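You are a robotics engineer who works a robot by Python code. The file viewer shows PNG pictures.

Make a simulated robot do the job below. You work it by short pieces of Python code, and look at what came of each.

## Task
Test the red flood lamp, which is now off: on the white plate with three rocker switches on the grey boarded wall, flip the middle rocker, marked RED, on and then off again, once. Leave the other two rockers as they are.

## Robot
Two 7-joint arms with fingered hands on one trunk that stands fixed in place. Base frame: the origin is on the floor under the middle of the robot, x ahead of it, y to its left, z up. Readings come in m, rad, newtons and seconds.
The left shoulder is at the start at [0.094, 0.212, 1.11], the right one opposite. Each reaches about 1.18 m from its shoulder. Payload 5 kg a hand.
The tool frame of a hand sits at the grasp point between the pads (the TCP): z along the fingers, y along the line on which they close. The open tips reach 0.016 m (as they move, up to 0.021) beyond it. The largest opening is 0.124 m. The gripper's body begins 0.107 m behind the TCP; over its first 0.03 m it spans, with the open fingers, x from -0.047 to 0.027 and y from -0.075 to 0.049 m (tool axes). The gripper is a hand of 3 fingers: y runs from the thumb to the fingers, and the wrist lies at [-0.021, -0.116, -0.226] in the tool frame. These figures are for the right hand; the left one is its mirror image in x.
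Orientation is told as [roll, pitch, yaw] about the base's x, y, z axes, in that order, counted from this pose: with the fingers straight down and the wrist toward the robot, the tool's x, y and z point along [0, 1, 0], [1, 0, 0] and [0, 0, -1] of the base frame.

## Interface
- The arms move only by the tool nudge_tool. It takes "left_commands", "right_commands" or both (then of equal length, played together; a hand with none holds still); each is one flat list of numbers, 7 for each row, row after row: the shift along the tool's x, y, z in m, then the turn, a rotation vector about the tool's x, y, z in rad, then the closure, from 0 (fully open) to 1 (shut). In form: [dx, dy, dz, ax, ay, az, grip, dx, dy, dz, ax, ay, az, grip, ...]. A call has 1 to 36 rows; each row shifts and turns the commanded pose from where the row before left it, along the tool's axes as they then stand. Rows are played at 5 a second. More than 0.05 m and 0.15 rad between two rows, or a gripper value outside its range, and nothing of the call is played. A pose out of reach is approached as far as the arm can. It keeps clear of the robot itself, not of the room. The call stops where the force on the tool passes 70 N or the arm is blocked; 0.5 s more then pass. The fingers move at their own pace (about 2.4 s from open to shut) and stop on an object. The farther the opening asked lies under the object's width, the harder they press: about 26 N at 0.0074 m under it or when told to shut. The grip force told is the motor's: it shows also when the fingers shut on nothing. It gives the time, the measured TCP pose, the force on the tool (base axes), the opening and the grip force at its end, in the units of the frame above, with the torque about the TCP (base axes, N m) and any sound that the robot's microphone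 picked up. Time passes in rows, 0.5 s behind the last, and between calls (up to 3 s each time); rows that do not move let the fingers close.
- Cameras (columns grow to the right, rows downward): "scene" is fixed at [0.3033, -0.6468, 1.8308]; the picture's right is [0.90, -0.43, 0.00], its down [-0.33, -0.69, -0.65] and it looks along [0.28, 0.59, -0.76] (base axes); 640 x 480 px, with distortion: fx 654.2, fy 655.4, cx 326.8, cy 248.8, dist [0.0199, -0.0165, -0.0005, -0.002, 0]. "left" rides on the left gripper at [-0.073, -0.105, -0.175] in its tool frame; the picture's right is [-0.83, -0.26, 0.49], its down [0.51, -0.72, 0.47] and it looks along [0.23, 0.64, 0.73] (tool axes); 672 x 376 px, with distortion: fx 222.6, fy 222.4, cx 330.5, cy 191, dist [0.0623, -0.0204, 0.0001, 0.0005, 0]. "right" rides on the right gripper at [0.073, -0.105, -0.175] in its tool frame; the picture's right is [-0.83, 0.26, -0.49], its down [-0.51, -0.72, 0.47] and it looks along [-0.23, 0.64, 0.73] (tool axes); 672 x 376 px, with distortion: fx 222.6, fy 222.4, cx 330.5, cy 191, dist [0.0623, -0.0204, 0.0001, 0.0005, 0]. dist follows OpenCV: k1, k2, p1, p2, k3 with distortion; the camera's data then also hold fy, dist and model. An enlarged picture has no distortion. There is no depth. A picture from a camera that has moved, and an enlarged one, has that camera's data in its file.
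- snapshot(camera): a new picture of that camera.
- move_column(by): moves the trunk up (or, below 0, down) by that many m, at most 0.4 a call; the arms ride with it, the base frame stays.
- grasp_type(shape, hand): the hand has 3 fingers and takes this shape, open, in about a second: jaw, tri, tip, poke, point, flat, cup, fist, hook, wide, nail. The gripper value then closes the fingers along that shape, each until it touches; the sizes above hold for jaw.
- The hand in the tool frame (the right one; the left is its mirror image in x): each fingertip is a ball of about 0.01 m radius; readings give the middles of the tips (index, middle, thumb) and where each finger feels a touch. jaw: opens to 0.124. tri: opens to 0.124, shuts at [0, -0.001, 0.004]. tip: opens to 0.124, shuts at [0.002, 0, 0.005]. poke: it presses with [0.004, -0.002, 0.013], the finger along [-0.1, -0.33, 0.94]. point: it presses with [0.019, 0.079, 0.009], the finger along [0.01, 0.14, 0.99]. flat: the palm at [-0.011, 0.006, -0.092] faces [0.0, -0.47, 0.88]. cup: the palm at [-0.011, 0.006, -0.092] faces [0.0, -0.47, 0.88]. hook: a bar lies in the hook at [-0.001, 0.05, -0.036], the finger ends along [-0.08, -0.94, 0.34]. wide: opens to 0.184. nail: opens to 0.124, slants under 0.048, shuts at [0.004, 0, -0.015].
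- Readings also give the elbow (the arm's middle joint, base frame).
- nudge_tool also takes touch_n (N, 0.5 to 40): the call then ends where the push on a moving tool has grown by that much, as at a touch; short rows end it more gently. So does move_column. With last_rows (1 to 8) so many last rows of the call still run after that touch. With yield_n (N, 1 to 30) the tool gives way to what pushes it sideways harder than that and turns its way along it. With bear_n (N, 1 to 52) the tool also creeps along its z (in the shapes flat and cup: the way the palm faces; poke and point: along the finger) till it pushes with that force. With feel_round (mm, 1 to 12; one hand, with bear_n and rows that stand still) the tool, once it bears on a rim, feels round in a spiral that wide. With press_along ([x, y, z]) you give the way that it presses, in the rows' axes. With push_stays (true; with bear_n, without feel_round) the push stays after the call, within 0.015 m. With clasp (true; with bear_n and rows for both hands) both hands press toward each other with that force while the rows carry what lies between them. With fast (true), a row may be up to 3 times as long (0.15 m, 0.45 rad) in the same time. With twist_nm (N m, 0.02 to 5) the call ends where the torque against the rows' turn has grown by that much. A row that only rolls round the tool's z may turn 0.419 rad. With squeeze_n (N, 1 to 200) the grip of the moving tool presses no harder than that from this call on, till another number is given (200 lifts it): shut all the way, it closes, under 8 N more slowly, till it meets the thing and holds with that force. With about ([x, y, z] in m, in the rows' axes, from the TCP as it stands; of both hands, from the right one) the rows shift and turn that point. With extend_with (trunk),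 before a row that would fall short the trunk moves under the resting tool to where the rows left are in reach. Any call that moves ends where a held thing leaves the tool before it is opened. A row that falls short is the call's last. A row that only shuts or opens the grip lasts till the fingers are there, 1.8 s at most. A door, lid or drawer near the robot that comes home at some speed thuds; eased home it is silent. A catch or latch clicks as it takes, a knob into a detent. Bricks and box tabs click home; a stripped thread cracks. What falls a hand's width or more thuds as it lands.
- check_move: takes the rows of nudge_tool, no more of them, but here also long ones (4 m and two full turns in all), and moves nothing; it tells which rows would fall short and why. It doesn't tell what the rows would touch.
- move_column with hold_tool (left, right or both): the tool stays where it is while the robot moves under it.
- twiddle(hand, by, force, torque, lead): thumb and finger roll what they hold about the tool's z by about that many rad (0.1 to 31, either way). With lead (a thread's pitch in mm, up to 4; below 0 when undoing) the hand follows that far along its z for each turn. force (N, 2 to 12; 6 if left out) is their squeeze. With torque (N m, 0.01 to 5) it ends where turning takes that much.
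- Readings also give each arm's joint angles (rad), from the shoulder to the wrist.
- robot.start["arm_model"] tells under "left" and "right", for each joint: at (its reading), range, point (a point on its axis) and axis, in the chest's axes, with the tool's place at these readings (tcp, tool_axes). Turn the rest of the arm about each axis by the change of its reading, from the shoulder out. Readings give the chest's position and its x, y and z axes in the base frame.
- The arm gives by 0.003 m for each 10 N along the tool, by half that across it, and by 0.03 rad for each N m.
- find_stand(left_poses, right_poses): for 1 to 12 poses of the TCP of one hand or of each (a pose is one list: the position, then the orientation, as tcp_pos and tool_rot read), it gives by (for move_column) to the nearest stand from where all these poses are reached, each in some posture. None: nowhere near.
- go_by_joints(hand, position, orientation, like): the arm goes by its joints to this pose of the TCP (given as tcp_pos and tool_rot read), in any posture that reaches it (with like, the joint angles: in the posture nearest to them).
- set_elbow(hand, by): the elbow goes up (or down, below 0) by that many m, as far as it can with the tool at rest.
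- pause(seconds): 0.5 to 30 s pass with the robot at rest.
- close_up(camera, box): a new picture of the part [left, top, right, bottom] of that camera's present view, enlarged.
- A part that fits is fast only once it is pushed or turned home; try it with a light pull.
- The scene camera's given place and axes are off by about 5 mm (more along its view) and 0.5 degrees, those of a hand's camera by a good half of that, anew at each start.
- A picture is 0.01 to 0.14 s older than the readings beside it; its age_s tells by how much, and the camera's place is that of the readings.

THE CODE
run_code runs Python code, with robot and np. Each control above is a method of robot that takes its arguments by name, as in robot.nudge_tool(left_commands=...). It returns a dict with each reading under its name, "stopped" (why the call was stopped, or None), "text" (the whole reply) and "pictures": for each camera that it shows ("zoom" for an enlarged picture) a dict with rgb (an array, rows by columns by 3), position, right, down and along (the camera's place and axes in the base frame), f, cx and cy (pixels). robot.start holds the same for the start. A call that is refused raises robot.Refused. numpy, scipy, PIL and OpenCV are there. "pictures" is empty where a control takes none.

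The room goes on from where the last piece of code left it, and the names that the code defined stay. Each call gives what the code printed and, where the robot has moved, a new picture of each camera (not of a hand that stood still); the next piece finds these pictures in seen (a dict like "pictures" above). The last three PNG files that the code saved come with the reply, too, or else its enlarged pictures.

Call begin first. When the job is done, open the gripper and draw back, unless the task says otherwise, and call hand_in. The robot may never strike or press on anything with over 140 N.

Request:
begin()

```text
The code runs in /workdir/runs/start0.
clock: 0.0
left_tcp_pos: [0.5979, -0.0651, 1.3551]
left_tool_rot: [0.0, -0.001, 0.0]
left_contact_force: [0.3, 0.2, -0.1]
left_wrist_torque: [0.0, -0.01, 0.0]
left_gripper_width: 0.1236
left_grip_force: 0.0
left_shape: jaw
left_fingertips: [[-0.0087, 0.0703, 0.0041], [0.0169, 0.0709, 0.005], [0.0008, -0.0727, 0.0018]]
left_joint angles: [2.7, 0.33, -1.1, 1.702, -1.642, 2.011, -1.813]
left_elbow: [0.4901, 0.3368, 1.3532]
right_tcp_pos: [0.4081, -0.4419, 1.3332]
right_tool_rot: [0.0, -0.001, -0.001]
right_contact_force: [-0.9, -0.3, -0.4]
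right_wrist_torque: [-0.02, 0.02, -0.01]
right_gripper_width: 0.1237
right_grip_force: 0.0
right_shape: jaw
right_fingertips: [[0.0092, 0.0714, 0.0042], [-0.0161, 0.072, 0.0051], [0.0003, -0.0725, 0.0013]]
right_joint angles: [1.309, 1.998, 0.206, 2.021, 2.068, -1.604, 0.492]
right_elbow: [-0.0098, -0.6409, 1.2904]
trunk travel left (down, up): [-0.3, 0.263]
chest position: [0.0774, 0.0008, 1.1217]
chest axes: [[0.8194, 0.0, -0.5732], [0.0, 1.0, 0.0], [0.5732, 0.0, 0.8194]]
at 0 s; pictures: scene, right, left
```

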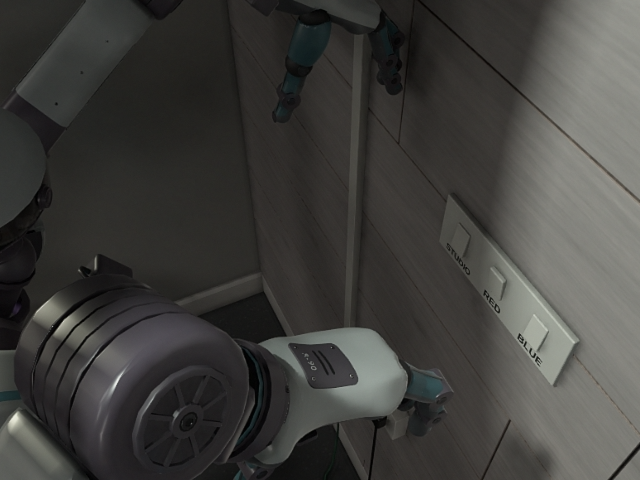

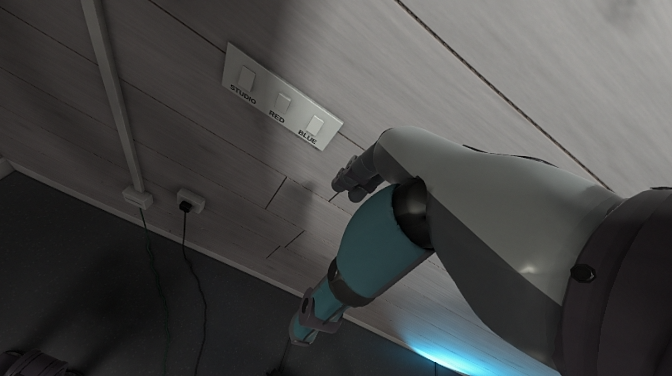

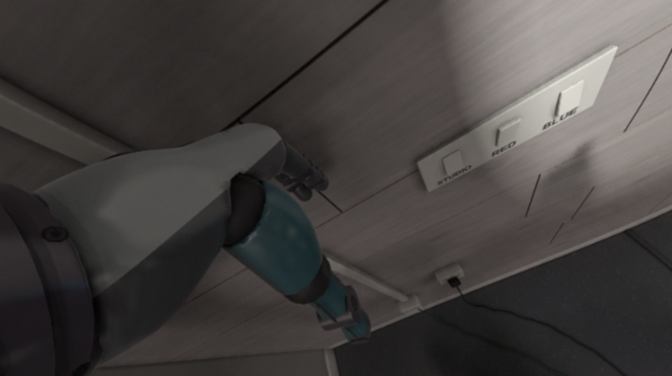

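```python
s=robot.start
print(s.keys())
for k,p in s['pictures'].items():
    print(k,{a:b for a,b in p.items() if a!='rgb'})
print(s['arm_model'])
from PIL import Image
z1=robot.close_up(camera='scene',box=[420,180,600,400])
z2=robot.close_up(camera='right',box=[210,30,360,160])
z3=robot.close_up(camera='left',box=[405,35,630,200])
for z in (z1,z2,z3):
    p=z['pictures']['zoom']; print(p['rgb'].shape,{a:b for a,b in p.items() if a!='rgb'})
```

```text
dict_keys(['stopped', 'text', 'clock', 'left_tcp_pos', 'left_tool_rot', 'left_contact_force', 'left_wrist_torque', 'left_gripper_width', 'left_grip_force', 'left_shape', 'left_fingertips', 'left_joint angles', 'left_elbow', 'right_tcp_pos', 'right_tool_rot', 'right_contact_force', 'right_wrist_torque', 'right_gripper_width', 'right_grip_force', 'right_shape', 'right_fingertips', 'right_joint angles', 'right_elbow', 'trunk travel left (down, up)', 'chest position', 'chest axes', 'pictures', 'arm_model'])
scene {'position': array([ 0.3033, -0.6468,  1.8308]), 'right': array([ 0.9022, -0.4312,  0.    ]), 'down': array([-0.3277, -0.6857, -0.6499]), 'along': array([ 0.2802,  0.5864, -0.76  ]), 'f': 654.2, 'cx': 326.8, 'cy': 248.8, 'fy': 655.4, 'dist': array([ 0.0199, -0.0165, -0.0005, -0.002 ,  0.    ]), 'model': 'radial', 'age_s': 0.091}
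right {'position': array([ 0.3027, -0.3693,  1.5089]), 'right': array([ 0.2617, -0.8295,  0.4933]), 'down': array([-0.7206, -0.5079, -0.4719]), 'along': array([ 0.642 , -0.232 , -0.7308]), 'f': 222.6, 'cx': 330.5, 'cy': 191.0, 'fy': 222.4, 'dist': array([ 0.0623, -0.0204,  0.0001,  0.0005,  0.    ]), 'model': 'radial', 'age_s': 0.083}
left {'position': array([ 0.4919, -0.1381,  1.5315]), 'right': array([-0.2608, -0.8305, -0.4921]), 'down': array([-0.7218,  0.5063, -0.4719]), 'along': array([ 0.6411,  0.2321, -0.7315]), 'f': 222.6, 'cx': 330.5, 'cy': 191.0, 'fy': 222.4, 'dist': array([ 0.0623, -0.0204,  0.0001,  0.0005,  0.    ]), 'model': 'radial', 'age_s': 0.107}
{'left': {'at': [2.69915, 0.33004, -1.10026, 1.70205, -1.6427, 2.00992, -1.81427], 'range': [[-1.15192, 2.96706], [-0.40143, 2.56563], [-2.56563, 2.56563], [0.03491, 2.51327], [-2.86234, 2.86234], [-2.00713, 2.00713], [-3.00197, 3.00197]], 'point': [[0.02, 0.1279, 0.0], [0.02, 0.2117, 0.0], [0.0781, 0.2582, 0.1227], [0.2034, 0.3365, 0.4253], [0.1689, 0.22, 0.5059], [0.0679, -0.0438, 0.6078], [0.1201, -0.0438, 0.5907]], 'axis': [[0.0, -1.0, 0.0], [-0.9037, 0.0, 0.4281], [-0.405, -0.3241, -0.855], [0.8684, -0.4289, -0.2487], [0.3367, 0.8784, -0.3393], [0.3008, 0.2412, 0.9227], [-0.9508, 0.0001, 0.3099]], 'slides': [False, False, False, False, False, False, False], 'tcp': [0.2919, -0.0652, 0.4892], 'tool_axes': [[0.0, 1.0, -0.0001], [0.8197, 0.0001, 0.5728], [0.5728, -0.0001, -0.8197]]}, 'right': {'at': [1.30952, 1.99893, 0.20682, 2.02109, 2.06752, -1.60448, 0.49253], 'range': [[-1.15192, 2.96706], [-0.40143, 2.56563], [-2.56563, 2.56563], [0.03491, 2.51327], [-2.86234, 2.86234], [-2.00713, 2.00713], [-3.00197, 3.00197]], 'point': [[0.02, -0.128, 0.0], [0.02, -0.2117, 0.0], [-0.0376, -0.3423, 0.0154], [-0.1693, -0.6439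, 0.087], [-0.1473, -0.6052, 0.2258], [-0.0753, -0.4632, 0.4804], [-0.023, -0.4633, 0.4635]], 'axis': [[0.0, -1.0, 0.0], [-0.2582, 0.0, -0.9661], [-0.401, -0.9098, 0.1072], [-0.9132, 0.4063, 0.0316], [0.2397, 0.4727, 0.848], [0.1454, -0.8811, 0.45], [0.9513, -0.0005, -0.3082]], 'slides': [False, False, False, False, False, False, False], 'tcp': [0.149, -0.442, 0.3623], 'tool_axes': [[0.0004, 1.0, -0.0003], [0.8187, -0.0001, 0.5743], [0.5743, -0.0005, -0.8187]]}}
(480, 640, 3) {'position': array([ 0.3033, -0.6468,  1.8308]), 'right': array([ 0.9022, -0.4312,  0.    ]), 'down': array([-0.3277, -0.6857, -0.6499]), 'along': array([ 0.2802,  0.5864, -0.76  ]), 'f': 1430.2, 'cx': -80.4, 'cy': 150.1, 'age_s': 0.091}
(378, 672, 3) {'position': array([ 0.3027, -0.3693,  1.5089]), 'right': array([ 0.2617, -0.8295,  0.4933]), 'down': array([-0.7206, -0.5079, -0.4719]), 'along': array([ 0.642 , -0.232 , -0.7308]), 'f': 665.0, 'cx': 469.1, 'cy': 468.8, 'age_s': 0.083}
(378, 672, 3) {'position': array([ 0.4919, -0.1381,  1.5315]), 'right': array([-0.2608, -0.8305, -0.4921]), 'down': array([-0.7218,  0.5063, -0.4719]), 'along': array([ 0.6411,  0.2321, -0.7315]), 'f': 523.1, 'cx': -86.7, 'cy': 356.5, 'age_s': 0.107}
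at 0 s; pictures: 002_zoom.png, 003_zoom.png, 004_zoom.png
```

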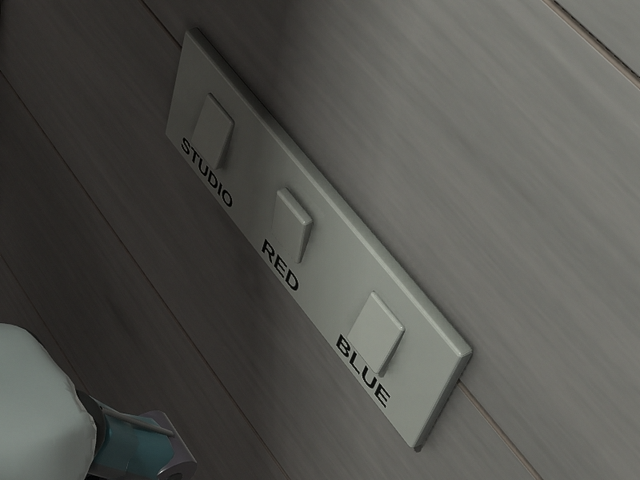

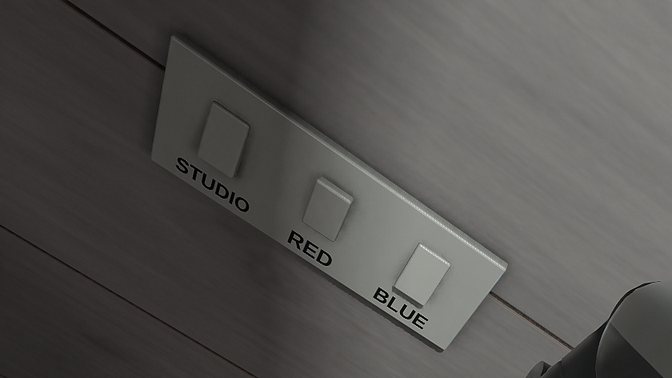

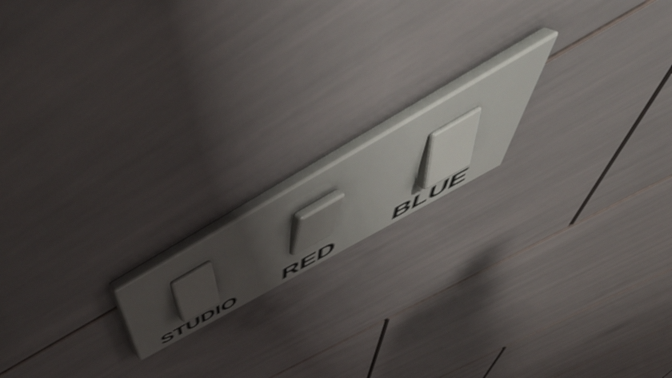

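```python
def ray(p,uv):
    u,v=uv
    x=(u-p['cx'])/p['f']; y=(v-p['cy'])/p.get('fy',p['f'])
    if 'dist' in p:
        import cv2
        K=np.array([[p['f'],0,p['cx']],[0,p.get('fy',p['f']),p['cy']],[0,0,1]])
        x,y=cv2.undistortPoints(np.array([[[u,v]]],float),K,np.array(p['dist'])).ravel()
    d=x*np.array(p['right'])+y*np.array(p['down'])+np.array(p['along'])
    return np.array(p['position']),d/np.linalg.norm(d)
def tri(obs):
    A=np.zeros((3,3));b=np.zeros(3)
    rs=[ray(p,uv) for p,uv in obs]
    for o,d in rs:
        M=np.eye(3)-np.outer(d,d);A+=M;b+=M@o
    X=np.linalg.solve(A,b)
    return X,[round(float(np.linalg.norm(np.cross(X-o,d))),4) for o,d in rs]
Z=[z['pictures']['zoom'] for z in (z1,z2,z3)]
pts={'TL':[(186,31),(171,36),(114,291)],'BL':[(166,133),(151,157),(141,359)],'TR':[(463,355),(505,268),(557,33)],'BR':[(415,447),(444,350),(501,164)],
'rTL':[(278,192),(317,180),(298,218)],'rTR':[(304,225),(350,202),(345,195)],'rBR':[(298,262),(335,240),(337,230)]}
P={}
for k,v in pts.items():
    X,e=tri(list(zip(Z,v)));P[k]=X;print(k,X.round(4),e, tri(list(zip(Z,v))[1:])[0].round(4))
```

```text
TL [ 0.6926 -0.1858  1.2555] [0.0018, 0.0012, 0.0013] [ 0.6926 -0.1854  1.2567]
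BL [ 0.692  -0.1867  1.1682] [0.0018, 0.0014, 0.0007] [ 0.6914 -0.1863  1.1701]
TR [ 0.6924 -0.4266  1.2572] [0.0023, 0.0023, 0.0007] [ 0.6907 -0.4243  1.2599]
BR [ 0.6924 -0.4273  1.1681] [0.0012, 0.0017, 0.0008] [ 0.6907 -0.4257  1.1706]
rTL [ 0.6858 -0.2943  1.2349] [0.0025, 0.0014, 0.0019] [ 0.6861 -0.2935  1.2363]
rTR [ 0.684  -0.319   1.2361] [0.0024, 0.002, 0.001] [ 0.6831 -0.3178  1.2384]
rBR [ 0.6874 -0.3203  1.2015] [0.0016, 0.0016, 0.0009] [ 0.6864 -0.3193  1.2035]
at 0 s; pictures: none, as the robot has not moved
```

```python
from scipy.spatial.transform import Rotation as Rot
R0=np.array([[0,1,0],[1,0,0],[0,0,-1]],float).T
def Rof(rpy): return Rot.from_euler('xyz',rpy).as_matrix()@R0
def rows_to(p0,Ra,p1,Rb,grip=0.0,step=0.03,ast=0.1,n=None):
    p0=np.array(p0,float);p1=np.array(p1,float)
    rv=Rot.from_matrix(Ra.T@Rb).as_rotvec()
    if n is None: n=max(1,int(np.ceil(max(np.linalg.norm(p1-p0)/step,np.linalg.norm(rv)/ast))))
    out=[];R=Ra.copy()
    for i in range(n):
        d=R.T@((p1-p0)/n)
        out+=list(d)+list(rv/n)+[grip]
        R=R@Rot.from_rotvec(rv/n).as_matrix()
    return [float(x) for x in out]
r=robot.grasp_type(shape='poke',hand='right')
print(r['text'])
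p0=r['right_tcp_pos'];Ra=Rof(r['right_tool_rot'])
for pitch in (-70,-80,-90,-100):
  for yaw in (0,15):
    Rb=Rof([0,np.radians(pitch),np.radians(yaw)])
    rows=rows_to(p0,Ra,[0.58,-0.31,1.23],Rb)+rows_to([0.58,-0.31,1.23],Rb,[0.68,-0.31,1.22],Rb)
    c=robot.check_move(right_commands=rows)
    print(pitch,yaw,len(rows)//7,c['text'])
```

```text
clock: 1.6
left_tcp_pos: [0.5977, -0.0652, 1.3552]
left_tool_rot: [0.0, -0.001, 0.0]
left_contact_force: [-0.6, -0.9, -0.4]
left_wrist_torque: [0.0, 0.03, -0.04]
left_gripper_width: 0.1236
left_grip_force: 0.0
left_shape: jaw
left_fingertips: [[-0.0087, 0.0703, 0.0041], [0.0169, 0.0709, 0.005], [0.0008, -0.0727, 0.0018]]
left_joint angles: [2.7, 0.33, -1.1, 1.702, -1.642, 2.011, -1.813]
left_elbow: [0.4901, 0.3368, 1.3532]
right_tcp_pos: [0.4078, -0.442, 1.3333]
right_tool_rot: [0.0, -0.001, -0.001]
right_contact_force: [-0.4, 0.3, 0.4]
right_wrist_torque: [0.05, 0.04, 0.01]
right_gripper_width: 0.0001
right_grip_force: 0.1
right_shape: poke
right_fingertips: [[0.0042, 0.0051, 0.0054], [-0.0127, -0.0044, -0.0539], [0.0156, -0.0014, -0.0441]]
right_joint angles: [1.311, 1.998, 0.206, 2.021, 2.066, -1.604, 0.492]
right_elbow: [-0.0098, -0.6409, 1.2904]
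trunk travel left (down, up): [-0.3, 0.263]
chest position: [0.0772, 0.0007, 1.1218]
chest axes: [[0.8195, 0.0, -0.573], [0.0, 1.0, 0.0001], [0.573, 0.0, 0.8195]]
-70 0 17 right hand would fall short: row 8, 9, 10, 11, 12, 13 (row 8: joint 4 at its end (1 is at the shoulder); short by 0.005 m and 0.017 rad; another posture of the arm reaches the last pose; with extend_with the robot looks for a place from which the rows are in reach)
right fingertips at the last pose, as now bent (base frame): [[0.686, -0.306, 1.223], [0.627, -0.322, 1.234], [0.638, -0.294, 1.234]]
-70 15 17 right hand would fall short: row 10, 11, 12, 13 (row 10: joint 4 at its end (1 is at the shoulder); short by 0.017 m and 0.087 rad; another posture of the arm reaches the last pose; with extend_with the robot looks for a place from which the rows are in reach)
right fingertips at the last pose, as now bent (base frame): [[0.685, -0.304, 1.223], [0.633, -0.336, 1.235], [0.635, -0.306, 1.234]]
-80 0 18 right hand would fall short: row 8, 9, 10, 11, 12, 13, 14 (row 8: joint 4 at its end (1 is at the shoulder); short by 0.009 m and 0.052 rad; another posture of the arm reaches the last pose; with extend_with the robot looks for a place from which the rows are in reach)
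right fingertips at the last pose, as now bent (base frame): [[0.686, -0.307, 1.224], [0.626, -0.324, 1.225], [0.637, -0.296, 1.227]]
-80 15 19 right hand would fall short: row 10, 11, 12, 13, 14, 15 (row 10: joint 4 at its end (1 is at the shoulder); short by 0.013 m and 0.07 rad; another posture of the arm reaches the last pose; with extend_with the robot looks for a place from which the rows are in reach)
right fingertips at the last pose, as now bent (base frame): [[0.684, -0.305, 1.224], [0.631, -0.337, 1.225], [0.634, -0.307, 1.227]]
-90 0 20 right hand would fall short: row 8, 9, 10, 11, 12, 13, 14, 15, 16, 17, 18, 19 (row 8: joint 4 at its end (1 is at the shoulder); short by 0.004 m and 0.035 rad; another posture of the arm reaches the last pose; with extend_with the robot looks for a place from which the rows are in reach)
right fingertips at the last pose, as now bent (base frame): [[0.685, -0.305, 1.225], [0.626, -0.322, 1.216], [0.636, -0.294, 1.219]]
-90 15 20 right hand would fall short: row 9, 10, 11, 12, 13, 14, 15, 16 (row 9: joint 4 at its end (1 is at the shoulder); short by 0.003 m and 0.017 rad; another posture of the arm reaches the last pose; with extend_with the robot looks for a place from which the rows are in reach)
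right fingertips at the last pose, as now bent (base frame): [[0.683, -0.305, 1.225], [0.631, -0.337, 1.216], [0.633, -0.307, 1.219]]
-100 0 22 right hand would fall short: row 9, 10, 11, 12, 13, 14, 15, 16, 17, 18, 19, 20, 21, 22 (row 9: joint 4 at its end (1 is at the shoulder); short by 0.014 m and 0.105 rad; another posture of the arm reaches the last pose; with extend_with the robot looks for a place from which the rows are in reach)
right fingertips at the last pose, as now bent (base frame): [[0.684, -0.307, 1.226], [0.628, -0.324, 1.207], [0.637, -0.296, 1.211]]
-100 15 22 right hand would fall short: row 10, 11, 12, 13, 14, 15, 16, 17, 18, 20 (row 10: joint 4 at its end (1 is at the shoulder); short by 0.014 m and 0.105 rad; another posture of the arm reaches the last pose; with extend_with the robot looks for a place from which the rows are in reach)
right fingertips at the last pose, as now bent (base frame): [[0.682, -0.305, 1.226], [0.632, -0.336, 1.207], [0.634, -0.307, 1.212]]
at 2 s; pictures: scene, right
```

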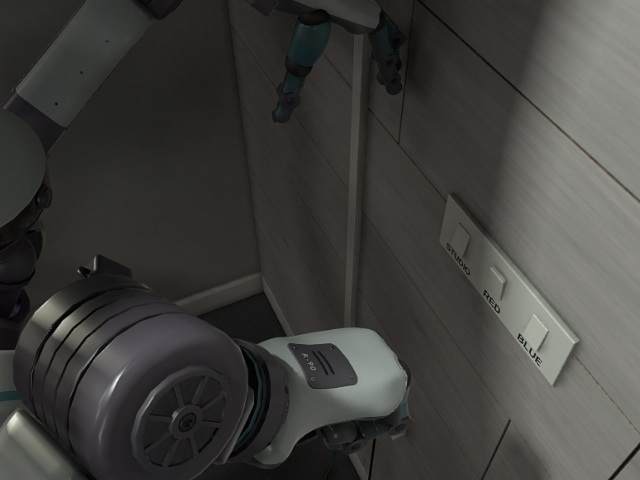

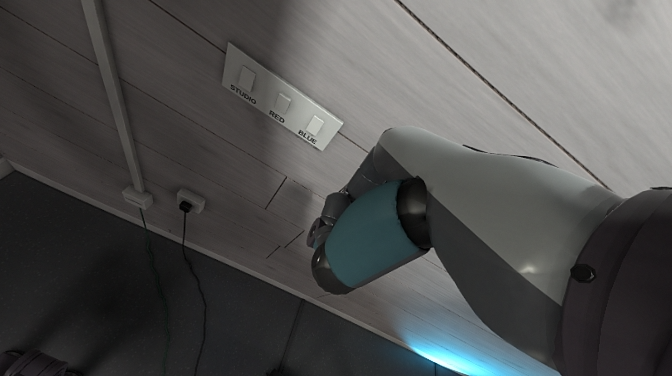

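```python
for pitch,yaw in ((-80,20),(-85,20),(-75,20),(-80,25),(-90,25)):
    Rb=Rof([0,np.radians(pitch),np.radians(yaw)])
    w=[0.58,-0.44,1.27]
    rows=rows_to(p0,Ra,w,Rb)+rows_to(w,Rb,[0.62,-0.31,1.225],Rb)+rows_to([0.62,-0.31,1.225],Rb,[0.68,-0.31,1.20],Rb)
    c=robot.check_move(right_commands=rows)
    print(pitch,yaw,len(rows)//7,c['text'], (Rb@np.array([-0.1,-0.33,0.94])).round(2))
```

```text
-80 20 23 every row is in reach
right fingertips at the last pose, as now bent (base frame): [[0.684, -0.304, 1.204], [0.634, -0.341, 1.206], [0.634, -0.311, 1.207]] [ 0.85  0.2  -0.49]
-85 20 24 every row is in reach
right fingertips at the last pose, as now bent (base frame): [[0.683, -0.304, 1.205], [0.633, -0.341, 1.201], [0.633, -0.311, 1.203]] [ 0.89  0.22 -0.41]
-75 20 22 every row is in reach
right fingertips at the last pose, as now bent (base frame): [[0.684, -0.304, 1.204], [0.634, -0.34, 1.21], [0.634, -0.31, 1.211]] [ 0.81  0.19 -0.56]
-80 25 23 every row is in reach
right fingertips at the last pose, as now bent (base frame): [[0.683, -0.304, 1.204], [0.636, -0.344, 1.205], [0.634, -0.315, 1.207]] [ 0.83  0.28 -0.49]
-90 25 25 every row is in reach
right fingertips at the last pose, as now bent (base frame): [[0.682, -0.304, 1.205], [0.636, -0.345, 1.196], [0.633, -0.315, 1.199]] [ 0.89  0.31 -0.33]
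at 2 s; pictures: scene
```

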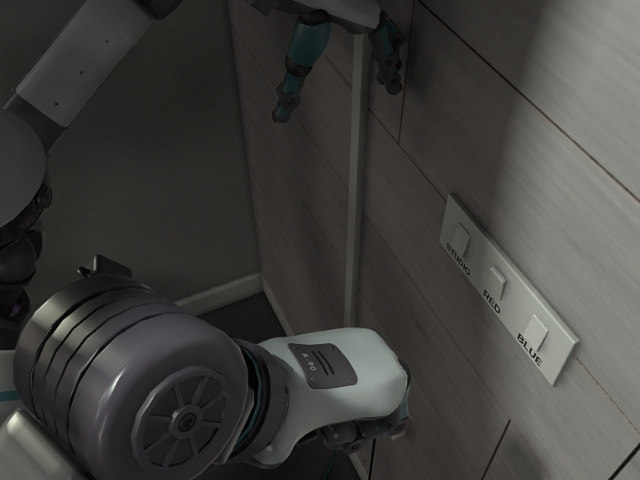

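```python
Rb=Rof([0,np.radians(-85),np.radians(20)])
w=[0.58,-0.44,1.27]
r=robot.nudge_tool(right_commands=rows_to(p0,Ra,w,Rb))
print(r['text'])
```

```text
clock: 6.2
left_tcp_pos: [0.5983, -0.065, 1.355]
left_tool_rot: [0.0, -0.001, 0.0]
left_contact_force: [0.8, -0.3, -1.2]
left_wrist_torque: [0.02, 0.04, 0.01]
left_gripper_width: 0.1236
left_grip_force: 0.1
left_shape: jaw
left_fingertips: [[-0.0087, 0.0703, 0.0041], [0.0169, 0.0709, 0.005], [0.0008, -0.0727, 0.0018]]
left_joint angles: [2.697, 0.33, -1.101, 1.703, -1.642, 2.009, -1.813]
left_elbow: [0.4901, 0.3368, 1.3532]
right_tcp_pos: [0.5809, -0.4408, 1.2687]
right_tool_rot: [0.001, -1.48, 0.341]
right_contact_force: [-0.2, -0.7, 0.9]
right_wrist_torque: [0.02, 0.01, 0.02]
right_gripper_width: 0.0001
right_grip_force: 0.0
right_shape: poke
right_fingertips: [[0.0051, 0.0017, 0.0035], [-0.0136, -0.0037, -0.0555], [0.0077, -0.0043, -0.0502]]
right_joint angles: [1.065, 0.454, 0.777, 2.332, 1.33, -0.988, -0.213]
right_elbow: [0.3031, -0.4412, 0.7465]
right joints allow a turn about the tool's z of: [0.698, -3.316]
trunk travel left (down, up): [-0.3, 0.263]
chest position: [0.0777, 0.0001, 1.1232]
chest axes: [[0.8199, 0.0, -0.5725], [0.0, 1.0, -0.0001], [0.5725, 0.0001, 0.8199]]
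at 6 s; pictures: scene, right
```

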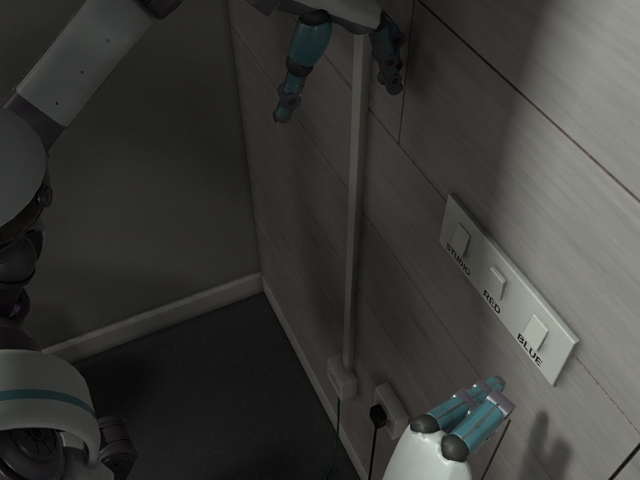

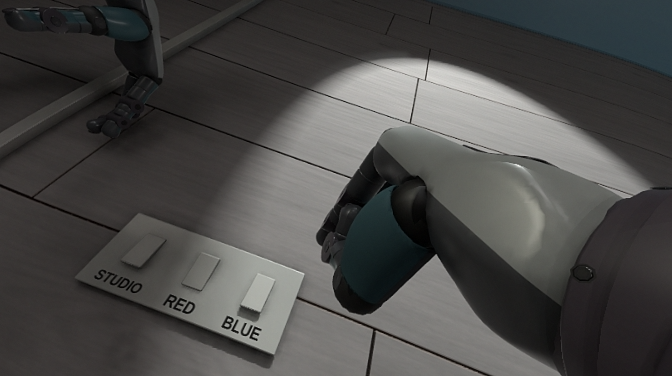

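```python
z4=robot.close_up(camera='right',box=[70,200,320,370])
z5=robot.close_up(camera='right',box=[150,235,262,320])
z6=robot.close_up(camera='scene',box=[460,250,540,320])
for z in (z4,z5,z6):
    p=z['pictures']['zoom']; print(p['rgb'].shape,{a:b for a,b in p.items() if a!='rgb'})
```

```text
(378, 672, 3) {'position': array([ 0.3827, -0.4326,  1.1806]), 'right': array([-0.1611, -0.9389,  0.3041]), 'down': array([ 0.5525, -0.3412, -0.7605]), 'along': array([0.8179, 0.0455, 0.5736]), 'f': 508.7, 'cx': 632.9, 'cy': -19.7, 'age_s': 0.101}
(378, 672, 3) {'position': array([ 0.3827, -0.4326,  1.1806]), 'right': array([-0.1611, -0.9389,  0.3041]), 'down': array([ 0.5525, -0.3412, -0.7605]), 'along': array([0.8179, 0.0455, 0.5736]), 'f': 1005.0, 'cx': 882.5, 'cy': -192.8, 'age_s': 0.101}
(480, 640, 3) {'position': array([ 0.3033, -0.6468,  1.8308]), 'right': array([ 0.9022, -0.4312,  0.    ]), 'down': array([-0.3277, -0.6857, -0.6499]), 'along': array([ 0.2802,  0.5864, -0.76  ]), 'f': 4496.7, 'cx': -870.7, 'cy': -8.6, 'age_s': 0.108}
at 6 s; pictures: 023_zoom.png, 024_zoom.png, 025_zoom.png
```

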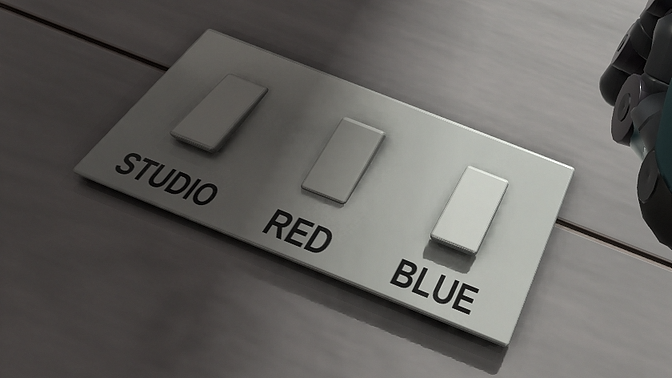

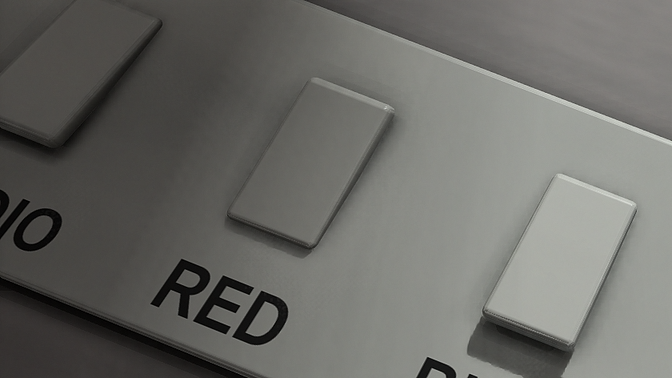

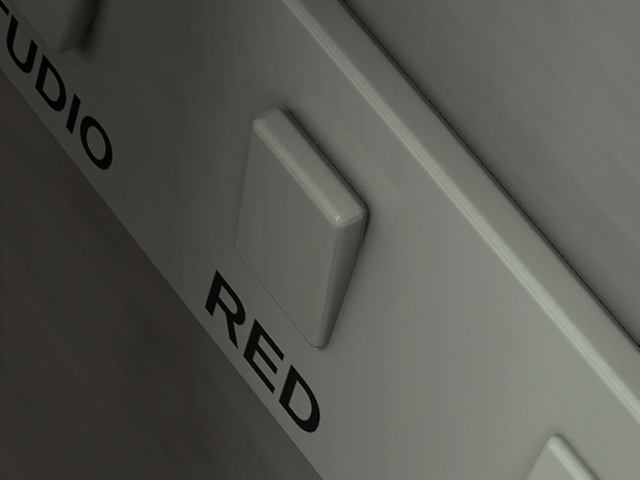

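```python
Z4,Z5,Z6=[z['pictures']['zoom'] for z in (z4,z5,z6)]
for k,uv in {'TL':(209,29),'BL':(74,171),'TR':(574,168),'BR':(508,345)}.items():
    X,e=tri(list(zip(Z,pts[k]))+[(Z4,uv)]);print(k,X.round(4),e, tri([(Z[1],pts[k][1]),(Z4,uv)]))
rk={'TL':[(311,79),(253,122),(317,180),(298,218)],'TR':[(392,110),(338,226),(350,202),(345,195)],'BL':[(227,214),(234,246),(303,218),(293,253)],'BR':[(313,247),(319,348),(335,240),(337,230)]}
for k,v in rk.items():
    X,e=tri(list(zip([Z5,Z6,Z[1],Z[2]],v)));print('r',k,X.round(4),e,tri([(Z5,v[0]),(Z[1],v[2])]))
```

```text
TL [ 0.6923 -0.1864  1.2563] [0.0019, 0.0014, 0.0013, 0.0012] (array([ 0.69252691, -0.18600256,  1.25669352]), [0.0012, 0.0012])
BL [ 0.6921 -0.187   1.1685] [0.0018, 0.0015, 0.0006, 0.0011] (array([ 0.69376647, -0.18586937,  1.16852022]), [0.0009, 0.0009])
TR [ 0.6922 -0.4258  1.2574] [0.0029, 0.0017, 0.0011, 0.0017] (array([ 0.69349753, -0.42432174,  1.25764041]), [0.0002, 0.0002])
BR [ 0.6918 -0.4266  1.1689] [0.0022, 0.001, 0.0009, 0.0017] (array([ 0.69114424, -0.42515473,  1.1692686 ]), [0.0003, 0.0003])
r TL [ 0.6849 -0.2941  1.2359] [0.0006, 0.0027, 0.0009, 0.0021] (array([ 0.68497991, -0.29333841,  1.23622564]), [0.0002, 0.0002])
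r TR [ 0.684  -0.319   1.2362] [0.0, 0.0023, 0.0019, 0.0009] (array([ 0.68568786, -0.31772922,  1.23637053]), [0.0006, 0.0006])
r BL [ 0.689  -0.2944  1.1991] [0.0008, 0.0026, 0.002, 0.0014] (array([ 0.69173129, -0.29268524,  1.19881113]), [0.0002, 0.0002])
r BR [ 0.6881 -0.3201  1.1997] [0.0014, 0.0018, 0.002, 0.0017] (array([ 0.69101813, -0.31808438,  1.19898747]), [0.0002, 0.0002])
at 6 s; pictures: none, as the robot has not moved
```

```python
def tip(r):
    return np.array(r['right_tcp_pos'])+Rof(r['right_tool_rot'])@np.array(r['right_fingertips'][0])
tl=np.array(r['right_fingertips'][0])
def tcp_for(t): return np.array(t)-Rb@tl
pa=r['right_tcp_pos'];Rc=Rof(r['right_tool_rot'])
w1=tcp_for([0.63,-0.306,1.229]); w2=tcp_for([0.655,-0.306,1.229])
rows=rows_to(pa,Rc,w1,Rb,step=0.02)+rows_to(w1,Rb,w2,Rb,step=0.008)+[0]*14
print(robot.check_move(right_commands=rows)['text'])
r=robot.nudge_tool(right_commands=rows)
print(r['text']);print(tip(r))
za=robot.close_up(camera='scene',box=[420,220,580,340])
zb=robot.close_up(camera='left',box=[430,90,590,190])
zc=robot.close_up(camera='right',box=[220,160,420,300])
```

```text
every row is in reach
right fingertips at the last pose, as now bent (base frame): [[0.654, -0.304, 1.231], [0.604, -0.342, 1.23], [0.602, -0.32, 1.23]]
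clock: 9.2
left_tcp_pos: [0.5979, -0.065, 1.3552]
left_tool_rot: [0.0, -0.001, 0.0]
left_contact_force: [-0.4, -0.6, 1.1]
left_mean force: [0.15, 0.17, 0.15]
left_wrist_torque: [0.01, 0.02, -0.03]
left_gripper_width: 0.1236
left_grip_force: 0.0
left_shape: jaw
left_fingertips: [[-0.0087, 0.0703, 0.0041], [0.0169, 0.0709, 0.005], [0.0008, -0.0727, 0.0018]]
left_joint angles: [2.698, 0.33, -1.101, 1.703, -1.642, 2.009, -1.813]
left_elbow: [0.4901, 0.3368, 1.3532]
right_tcp_pos: [0.6512, -0.3106, 1.2312]
right_tool_rot: [-0.005, -1.481, 0.356]
right_contact_force: [0.1, -1.5, 0.6]
right_mean force: [0.06, 0.15, 0.2]
right_wrist_torque: [-0.01, 0.01, 0.02]
right_gripper_width: 0.0001
right_grip_force: 0.1
right_shape: poke
right_fingertips: [[0.0051, 0.0017, 0.0035], [-0.0136, -0.0037, -0.0555], [0.0077, -0.0043, -0.0502]]
right_joint angles: [1.066, 0.244, 0.471, 2.409, 1.007, -0.89, -0.225]
right_elbow: [0.3256, -0.3436, 0.7112]
right joints allow a turn about the tool's z of: [0.524, -4.014]
trunk travel left (down, up): [-0.3, 0.263]
chest position: [0.0775, 0.0001, 1.1227]
chest axes: [[0.8198, 0.0, -0.5727], [0.0, 1.0, -0.0001], [0.5727, 0.0001, 0.8198]]
[ 0.65286261 -0.30455934  1.232577  ]
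at 9 s; pictures: scene, right, 028_zoom.png, 029_zoom.png, 030_zoom.png
```

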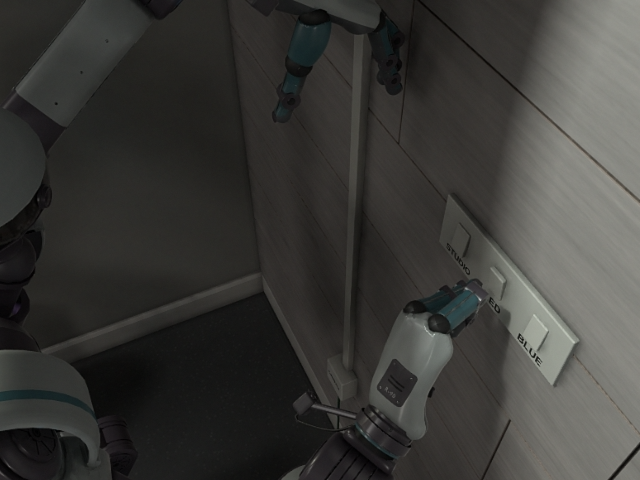

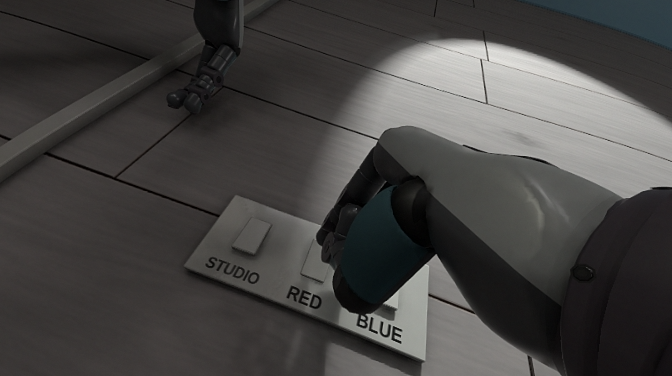

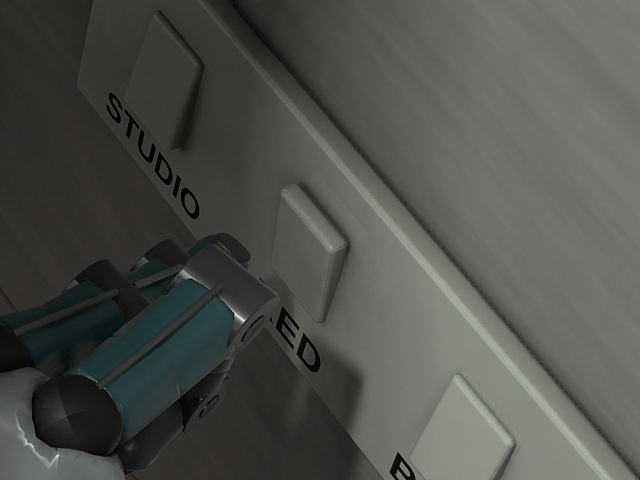

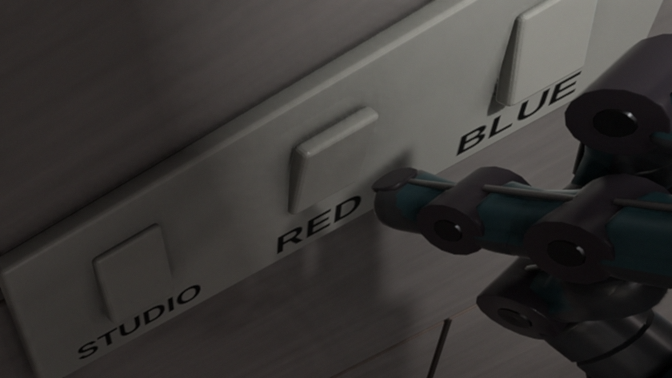

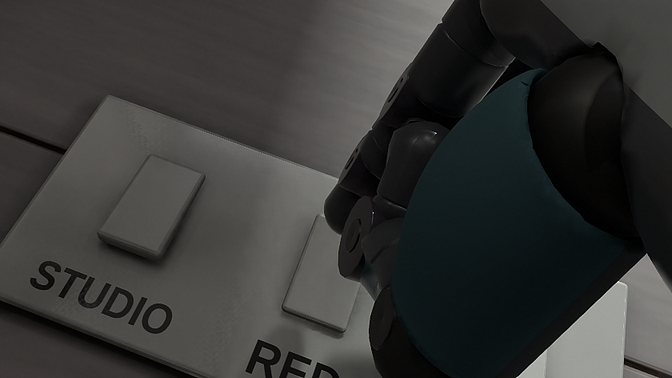

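```python
from PIL import ImageDraw
def proj(p,X):
    d=np.array(X)-p['position'];z=d@p['along']
    return p['cx']+p['f']*(d@p['right'])/z,p['cy']+p['f']*(d@p['down'])/z,z
def draw(z,name,tp,marks):
    p=z['pictures']['zoom'];a=np.clip((p['rgb']/255.)**0.6*255,0,255).astype(np.uint8)
    im=Image.fromarray(a);D=ImageDraw.Draw(im)
    u,v,d=proj(p,tp);rr=p['f']*0.01/d
    D.ellipse([u-rr,v-rr,u+rr,v+rr],outline=(255,255,0))
    for m in marks:
        u,v,d=proj(p,m);D.ellipse([u-2,v-2,u+2,v+2],fill=(255,0,0))
    im.save(name)
for z,n in ((za,'a.png'),(zb,'b.png'),(zc,'c.png')):
    draw(z,n,tip(r),[[0.686,-0.306,1.229],[0.689,-0.306,1.206]])
```

```text
at 9 s; pictures: a.png, b.png, c.png
```

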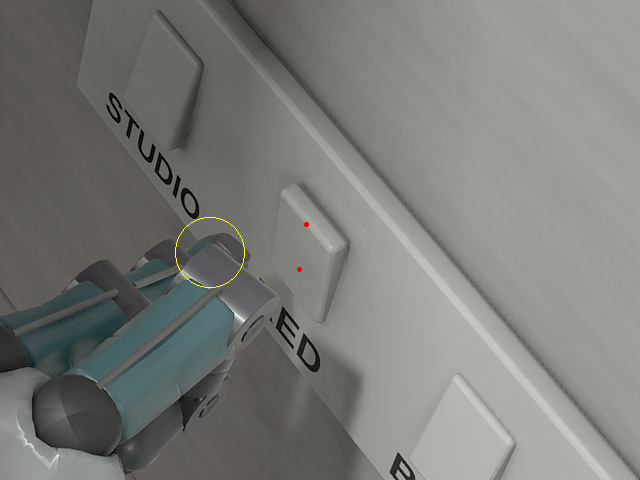

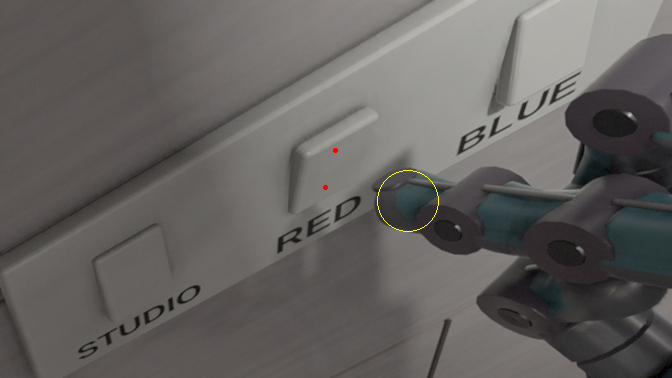

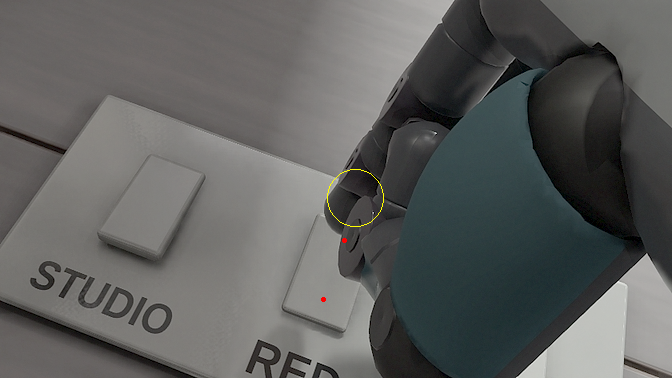

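```python
def shift_rows(d,n,R=None):
    R=Rb if R is None else R
    v=R.T@(np.array(d,float)/n)
    return [float(x) for x in (list(v)+[0,0,0,0])*n]
def brief(r):
    print('\n'.join(l for l in r['text'].split('\n') if not l.startswith(('left_','chest','trunk'))));print('stopped',r['stopped'],'tip',tip(r).round(4))
d=np.array([0.666,-0.306,1.228])-tip(r)
r=robot.nudge_tool(right_commands=shift_rows(d,4)+[0]*14);brief(r)
d=np.array([0.684,-0.306,1.228])-tip(r)
print(d)
r=robot.nudge_tool(right_commands=shift_rows(d,15),touch_n=7);brief(r)
za=robot.close_up(camera='scene',box=[420,220,580,340])
zb=robot.close_up(camera='left',box=[430,90,590,190])
```

```text
clock: 10.5
right_tcp_pos: [0.6652, -0.3122, 1.2264]
right_tool_rot: [-0.003, -1.481, 0.356]
right_contact_force: [-0.5, 0.2, -0.3]
right_mean force: [0.23, 0.0, 0.71]
right_wrist_torque: [0.01, 0.02, -0.01]
right_gripper_width: 0.0001
right_grip_force: 0.1
right_shape: poke
right_fingertips: [[0.0051, 0.0017, 0.0035], [-0.0136, -0.0037, -0.0555], [0.0077, -0.0043, -0.0502]]
right_joint angles: [1.066, 0.243, 0.454, 2.377, 1.012, -0.862, -0.251]
right_elbow: [0.3266, -0.3436, 0.7117]
right joints allow a turn about the tool's z of: [0.698, -3.84]
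stopped None tip [ 0.6669 -0.3062  1.2278]
[0.01714934 0.00015627 0.00022208]
clock: 13.4
right_tcp_pos: [0.6734, -0.3122, 1.2252]
right_tool_rot: [-0.011, -1.485, 0.366]
right_contact_force: [-3.9, -0.7, 0.4]
right_wrist_torque: [-0.01, -0.03, -0.02]
right_gripper_width: 0.0001
right_grip_force: 0.1
right_shape: poke
right_fingertips: [[0.0058, -0.0002, 0.0045], [-0.0136, -0.0037, -0.0555], [0.008, -0.0042, -0.0499]]
right_touch: [[-0.0032, 0.0037, 0.0137], -, -]
right_joint angles: [1.075, 0.239, 0.445, 2.358, 1.016, -0.853, -0.269]
right_elbow: [0.3303, -0.3388, 0.7111]
right joints allow a turn about the tool's z of: [0.873, -3.84]
heard: click
stopped in row 12 (right hand): the force on the tool changed by as much as was asked; the commanded pose now lies on the row's line, as far along as the tool got
stopped stopped in row 12 (right hand): the force on the tool changed by as much as was asked; the commanded pose now lies on the row's line, as far along as the tool got tip [ 0.6756 -0.3052  1.2246]
at 13 s; pictures: scene, right, 034_zoom.png, 035_zoom.png
```

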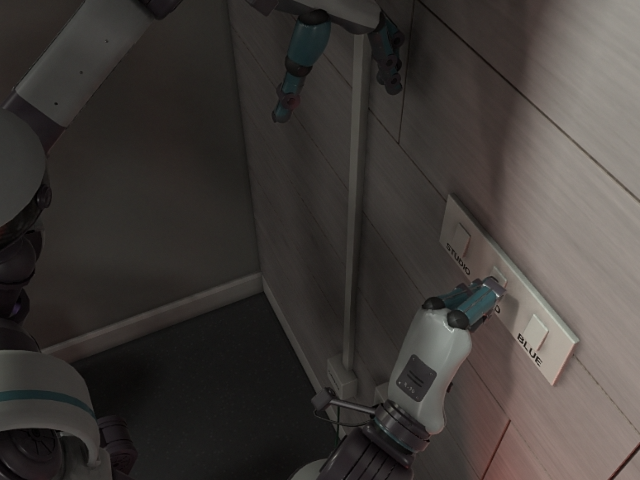

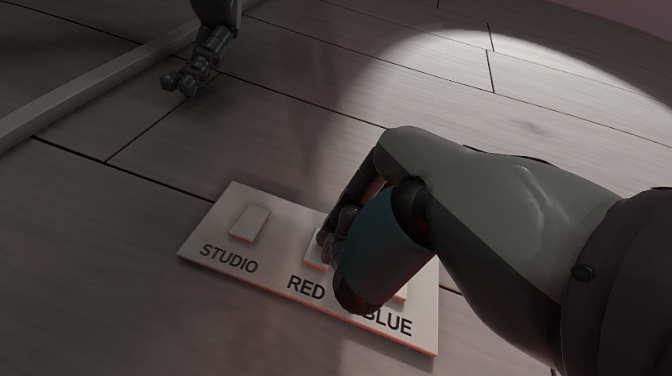

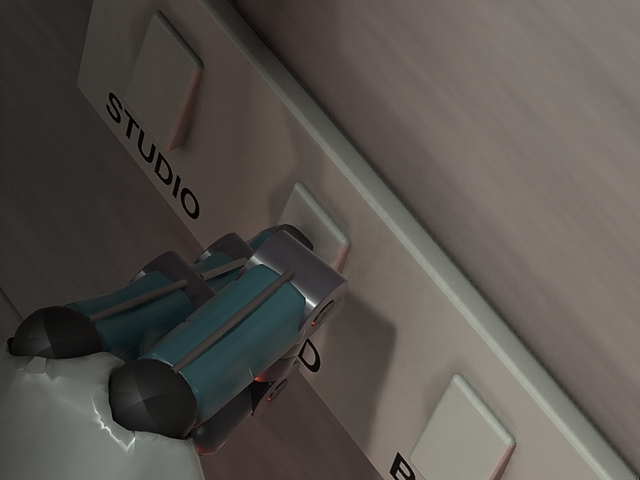

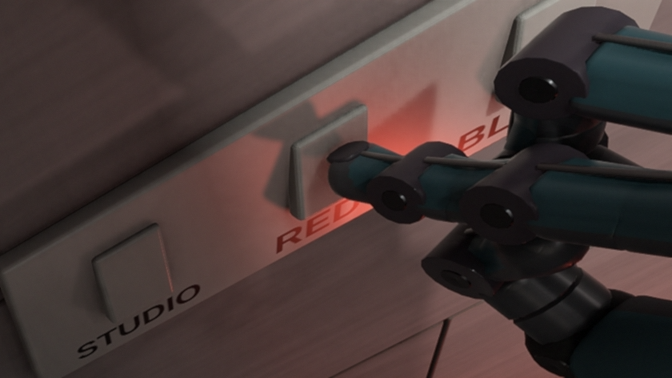

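```python
r=robot.nudge_tool(right_commands=shift_rows([-0.025,0,0],6)+[0]*14);brief(r)
za=robot.close_up(camera='scene',box=[420,220,580,340])
zb=robot.close_up(camera='left',box=[430,90,590,190])
```

```text
clock: 15.1
right_tcp_pos: [0.6508, -0.3129, 1.2256]
right_tool_rot: [-0.011, -1.484, 0.365]
right_contact_force: [0.6, 0.7, 0.1]
right_mean force: [-0.03, -0.36, 0.0]
right_wrist_torque: [-0.02, -0.01, -0.01]
right_gripper_width: 0.0001
right_grip_force: 0.1
right_shape: poke
right_fingertips: [[0.004, 0.0016, 0.0035], [-0.0136, -0.0037, -0.0555], [0.0077, -0.0037, -0.0495]]
right_joint angles: [1.049, 0.248, 0.475, 2.409, 1.023, -0.873, -0.234]
right_elbow: [0.3163, -0.3458, 0.7079]
right joints allow a turn about the tool's z of: [0.524, -4.014]
stopped None tip [ 0.6528 -0.3079  1.2269]
at 15 s; pictures: scene, right, 038_zoom.png, 039_zoom.png
```

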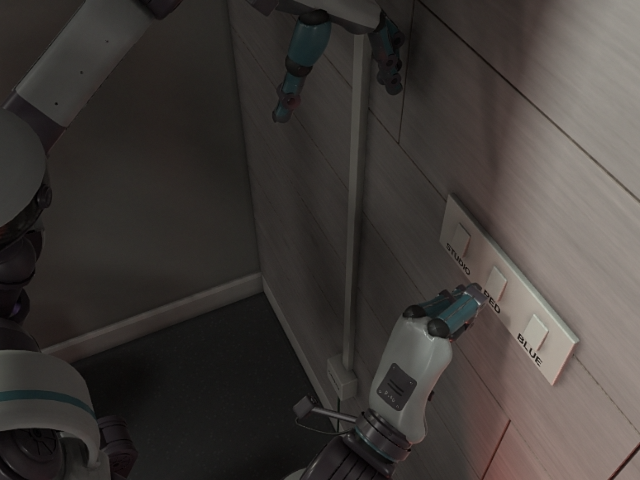

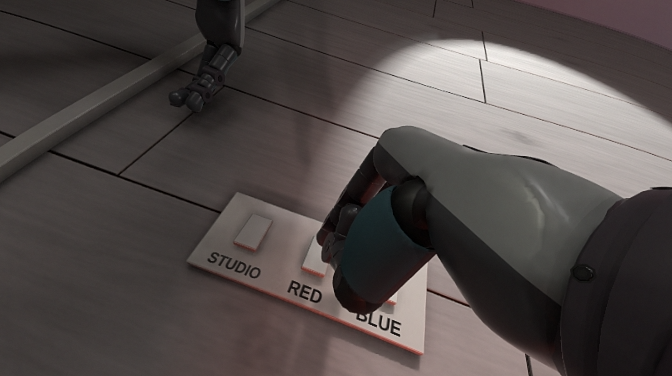

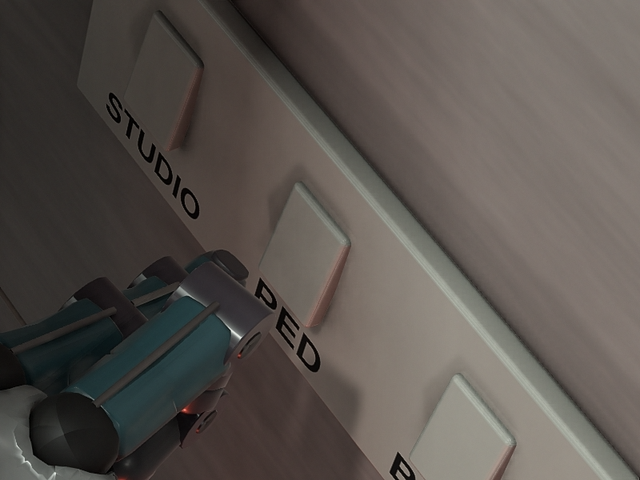

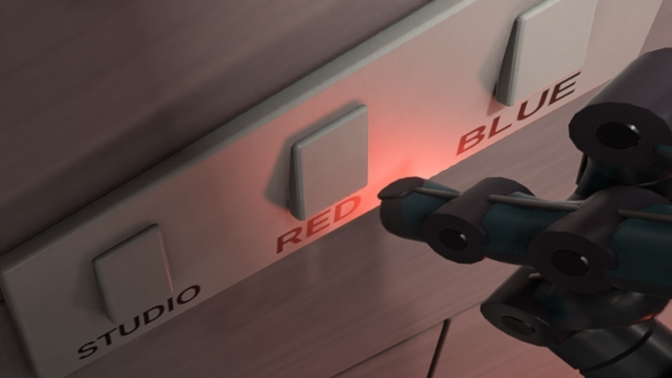

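```python
d=np.array([0.662,-0.306,1.2085])-tip(r)
r=robot.nudge_tool(right_commands=shift_rows(d,6)+[0]*14);brief(r)
t=tip(r)
assert abs(t[1]+0.306)<0.003 and abs(t[2]-1.2085)<0.002
d=np.array([0.683,-0.306,1.2085])-t
print(d)
r=robot.nudge_tool(right_commands=shift_rows(d,17),touch_n=7);brief(r)
za=robot.close_up(camera='scene',box=[420,220,580,340])
zb=robot.close_up(camera='left',box=[430,90,590,190])
```

```text
clock: 17.1
right_tcp_pos: [0.6594, -0.31, 1.2067]
right_tool_rot: [-0.006, -1.483, 0.359]
right_contact_force: [0.3, 0.6, 0.0]
right_mean force: [0.14, 0.23, 0.02]
right_wrist_torque: [0.02, 0.04, 0.01]
right_gripper_width: 0.0001
right_grip_force: 0.0
right_shape: poke
right_fingertips: [[0.004, 0.0016, 0.0035], [-0.0136, -0.0037, -0.0555], [0.0077, -0.0037, -0.0495]]
right_joint angles: [1.014, 0.23, 0.466, 2.391, 1.047, -0.836, -0.29]
right_elbow: [0.3068, -0.3353, 0.6972]
right joints allow a turn about the tool's z of: [0.524, -4.014]
stopped None tip [ 0.6614 -0.305   1.208 ]
[ 0.02158003 -0.00100788  0.00051515]
clock: 20.8
right_tcp_pos: [0.6734, -0.3114, 1.2078]
right_tool_rot: [-0.008, -1.485, 0.362]
right_contact_force: [-3.3, 0.6, 0.3]
right_wrist_torque: [-0.01, 0.01, 0.03]
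right_gripper_width: 0.0001
right_grip_force: 0.1
right_shape: poke
right_fingertips: [[0.0047, 0.0, 0.0038], [-0.0136, -0.0037, -0.0555], [0.0077, -0.0037, -0.0495]]
right_touch: [[-0.0019, 0.003, 0.0131], -, -]
right_joint angles: [1.026, 0.236, 0.447, 2.36, 1.044, -0.815, -0.304]
right_elbow: [0.3081, -0.34, 0.7027]
right joints allow a turn about the tool's z of: [0.873, -4.014]
heard: click
stopped in row 16 (right hand): the force on the tool changed by as much as was asked; the commanded pose now lies on the row's line, as far along as the tool got
stopped stopped in row 16 (right hand): the force on the tool changed by as much as was asked; the commanded pose now lies on the row's line, as far along as the tool got tip [ 0.6753 -0.3057  1.2075]
at 21 s; pictures: scene, right, 043_zoom.png, 044_zoom.png
```

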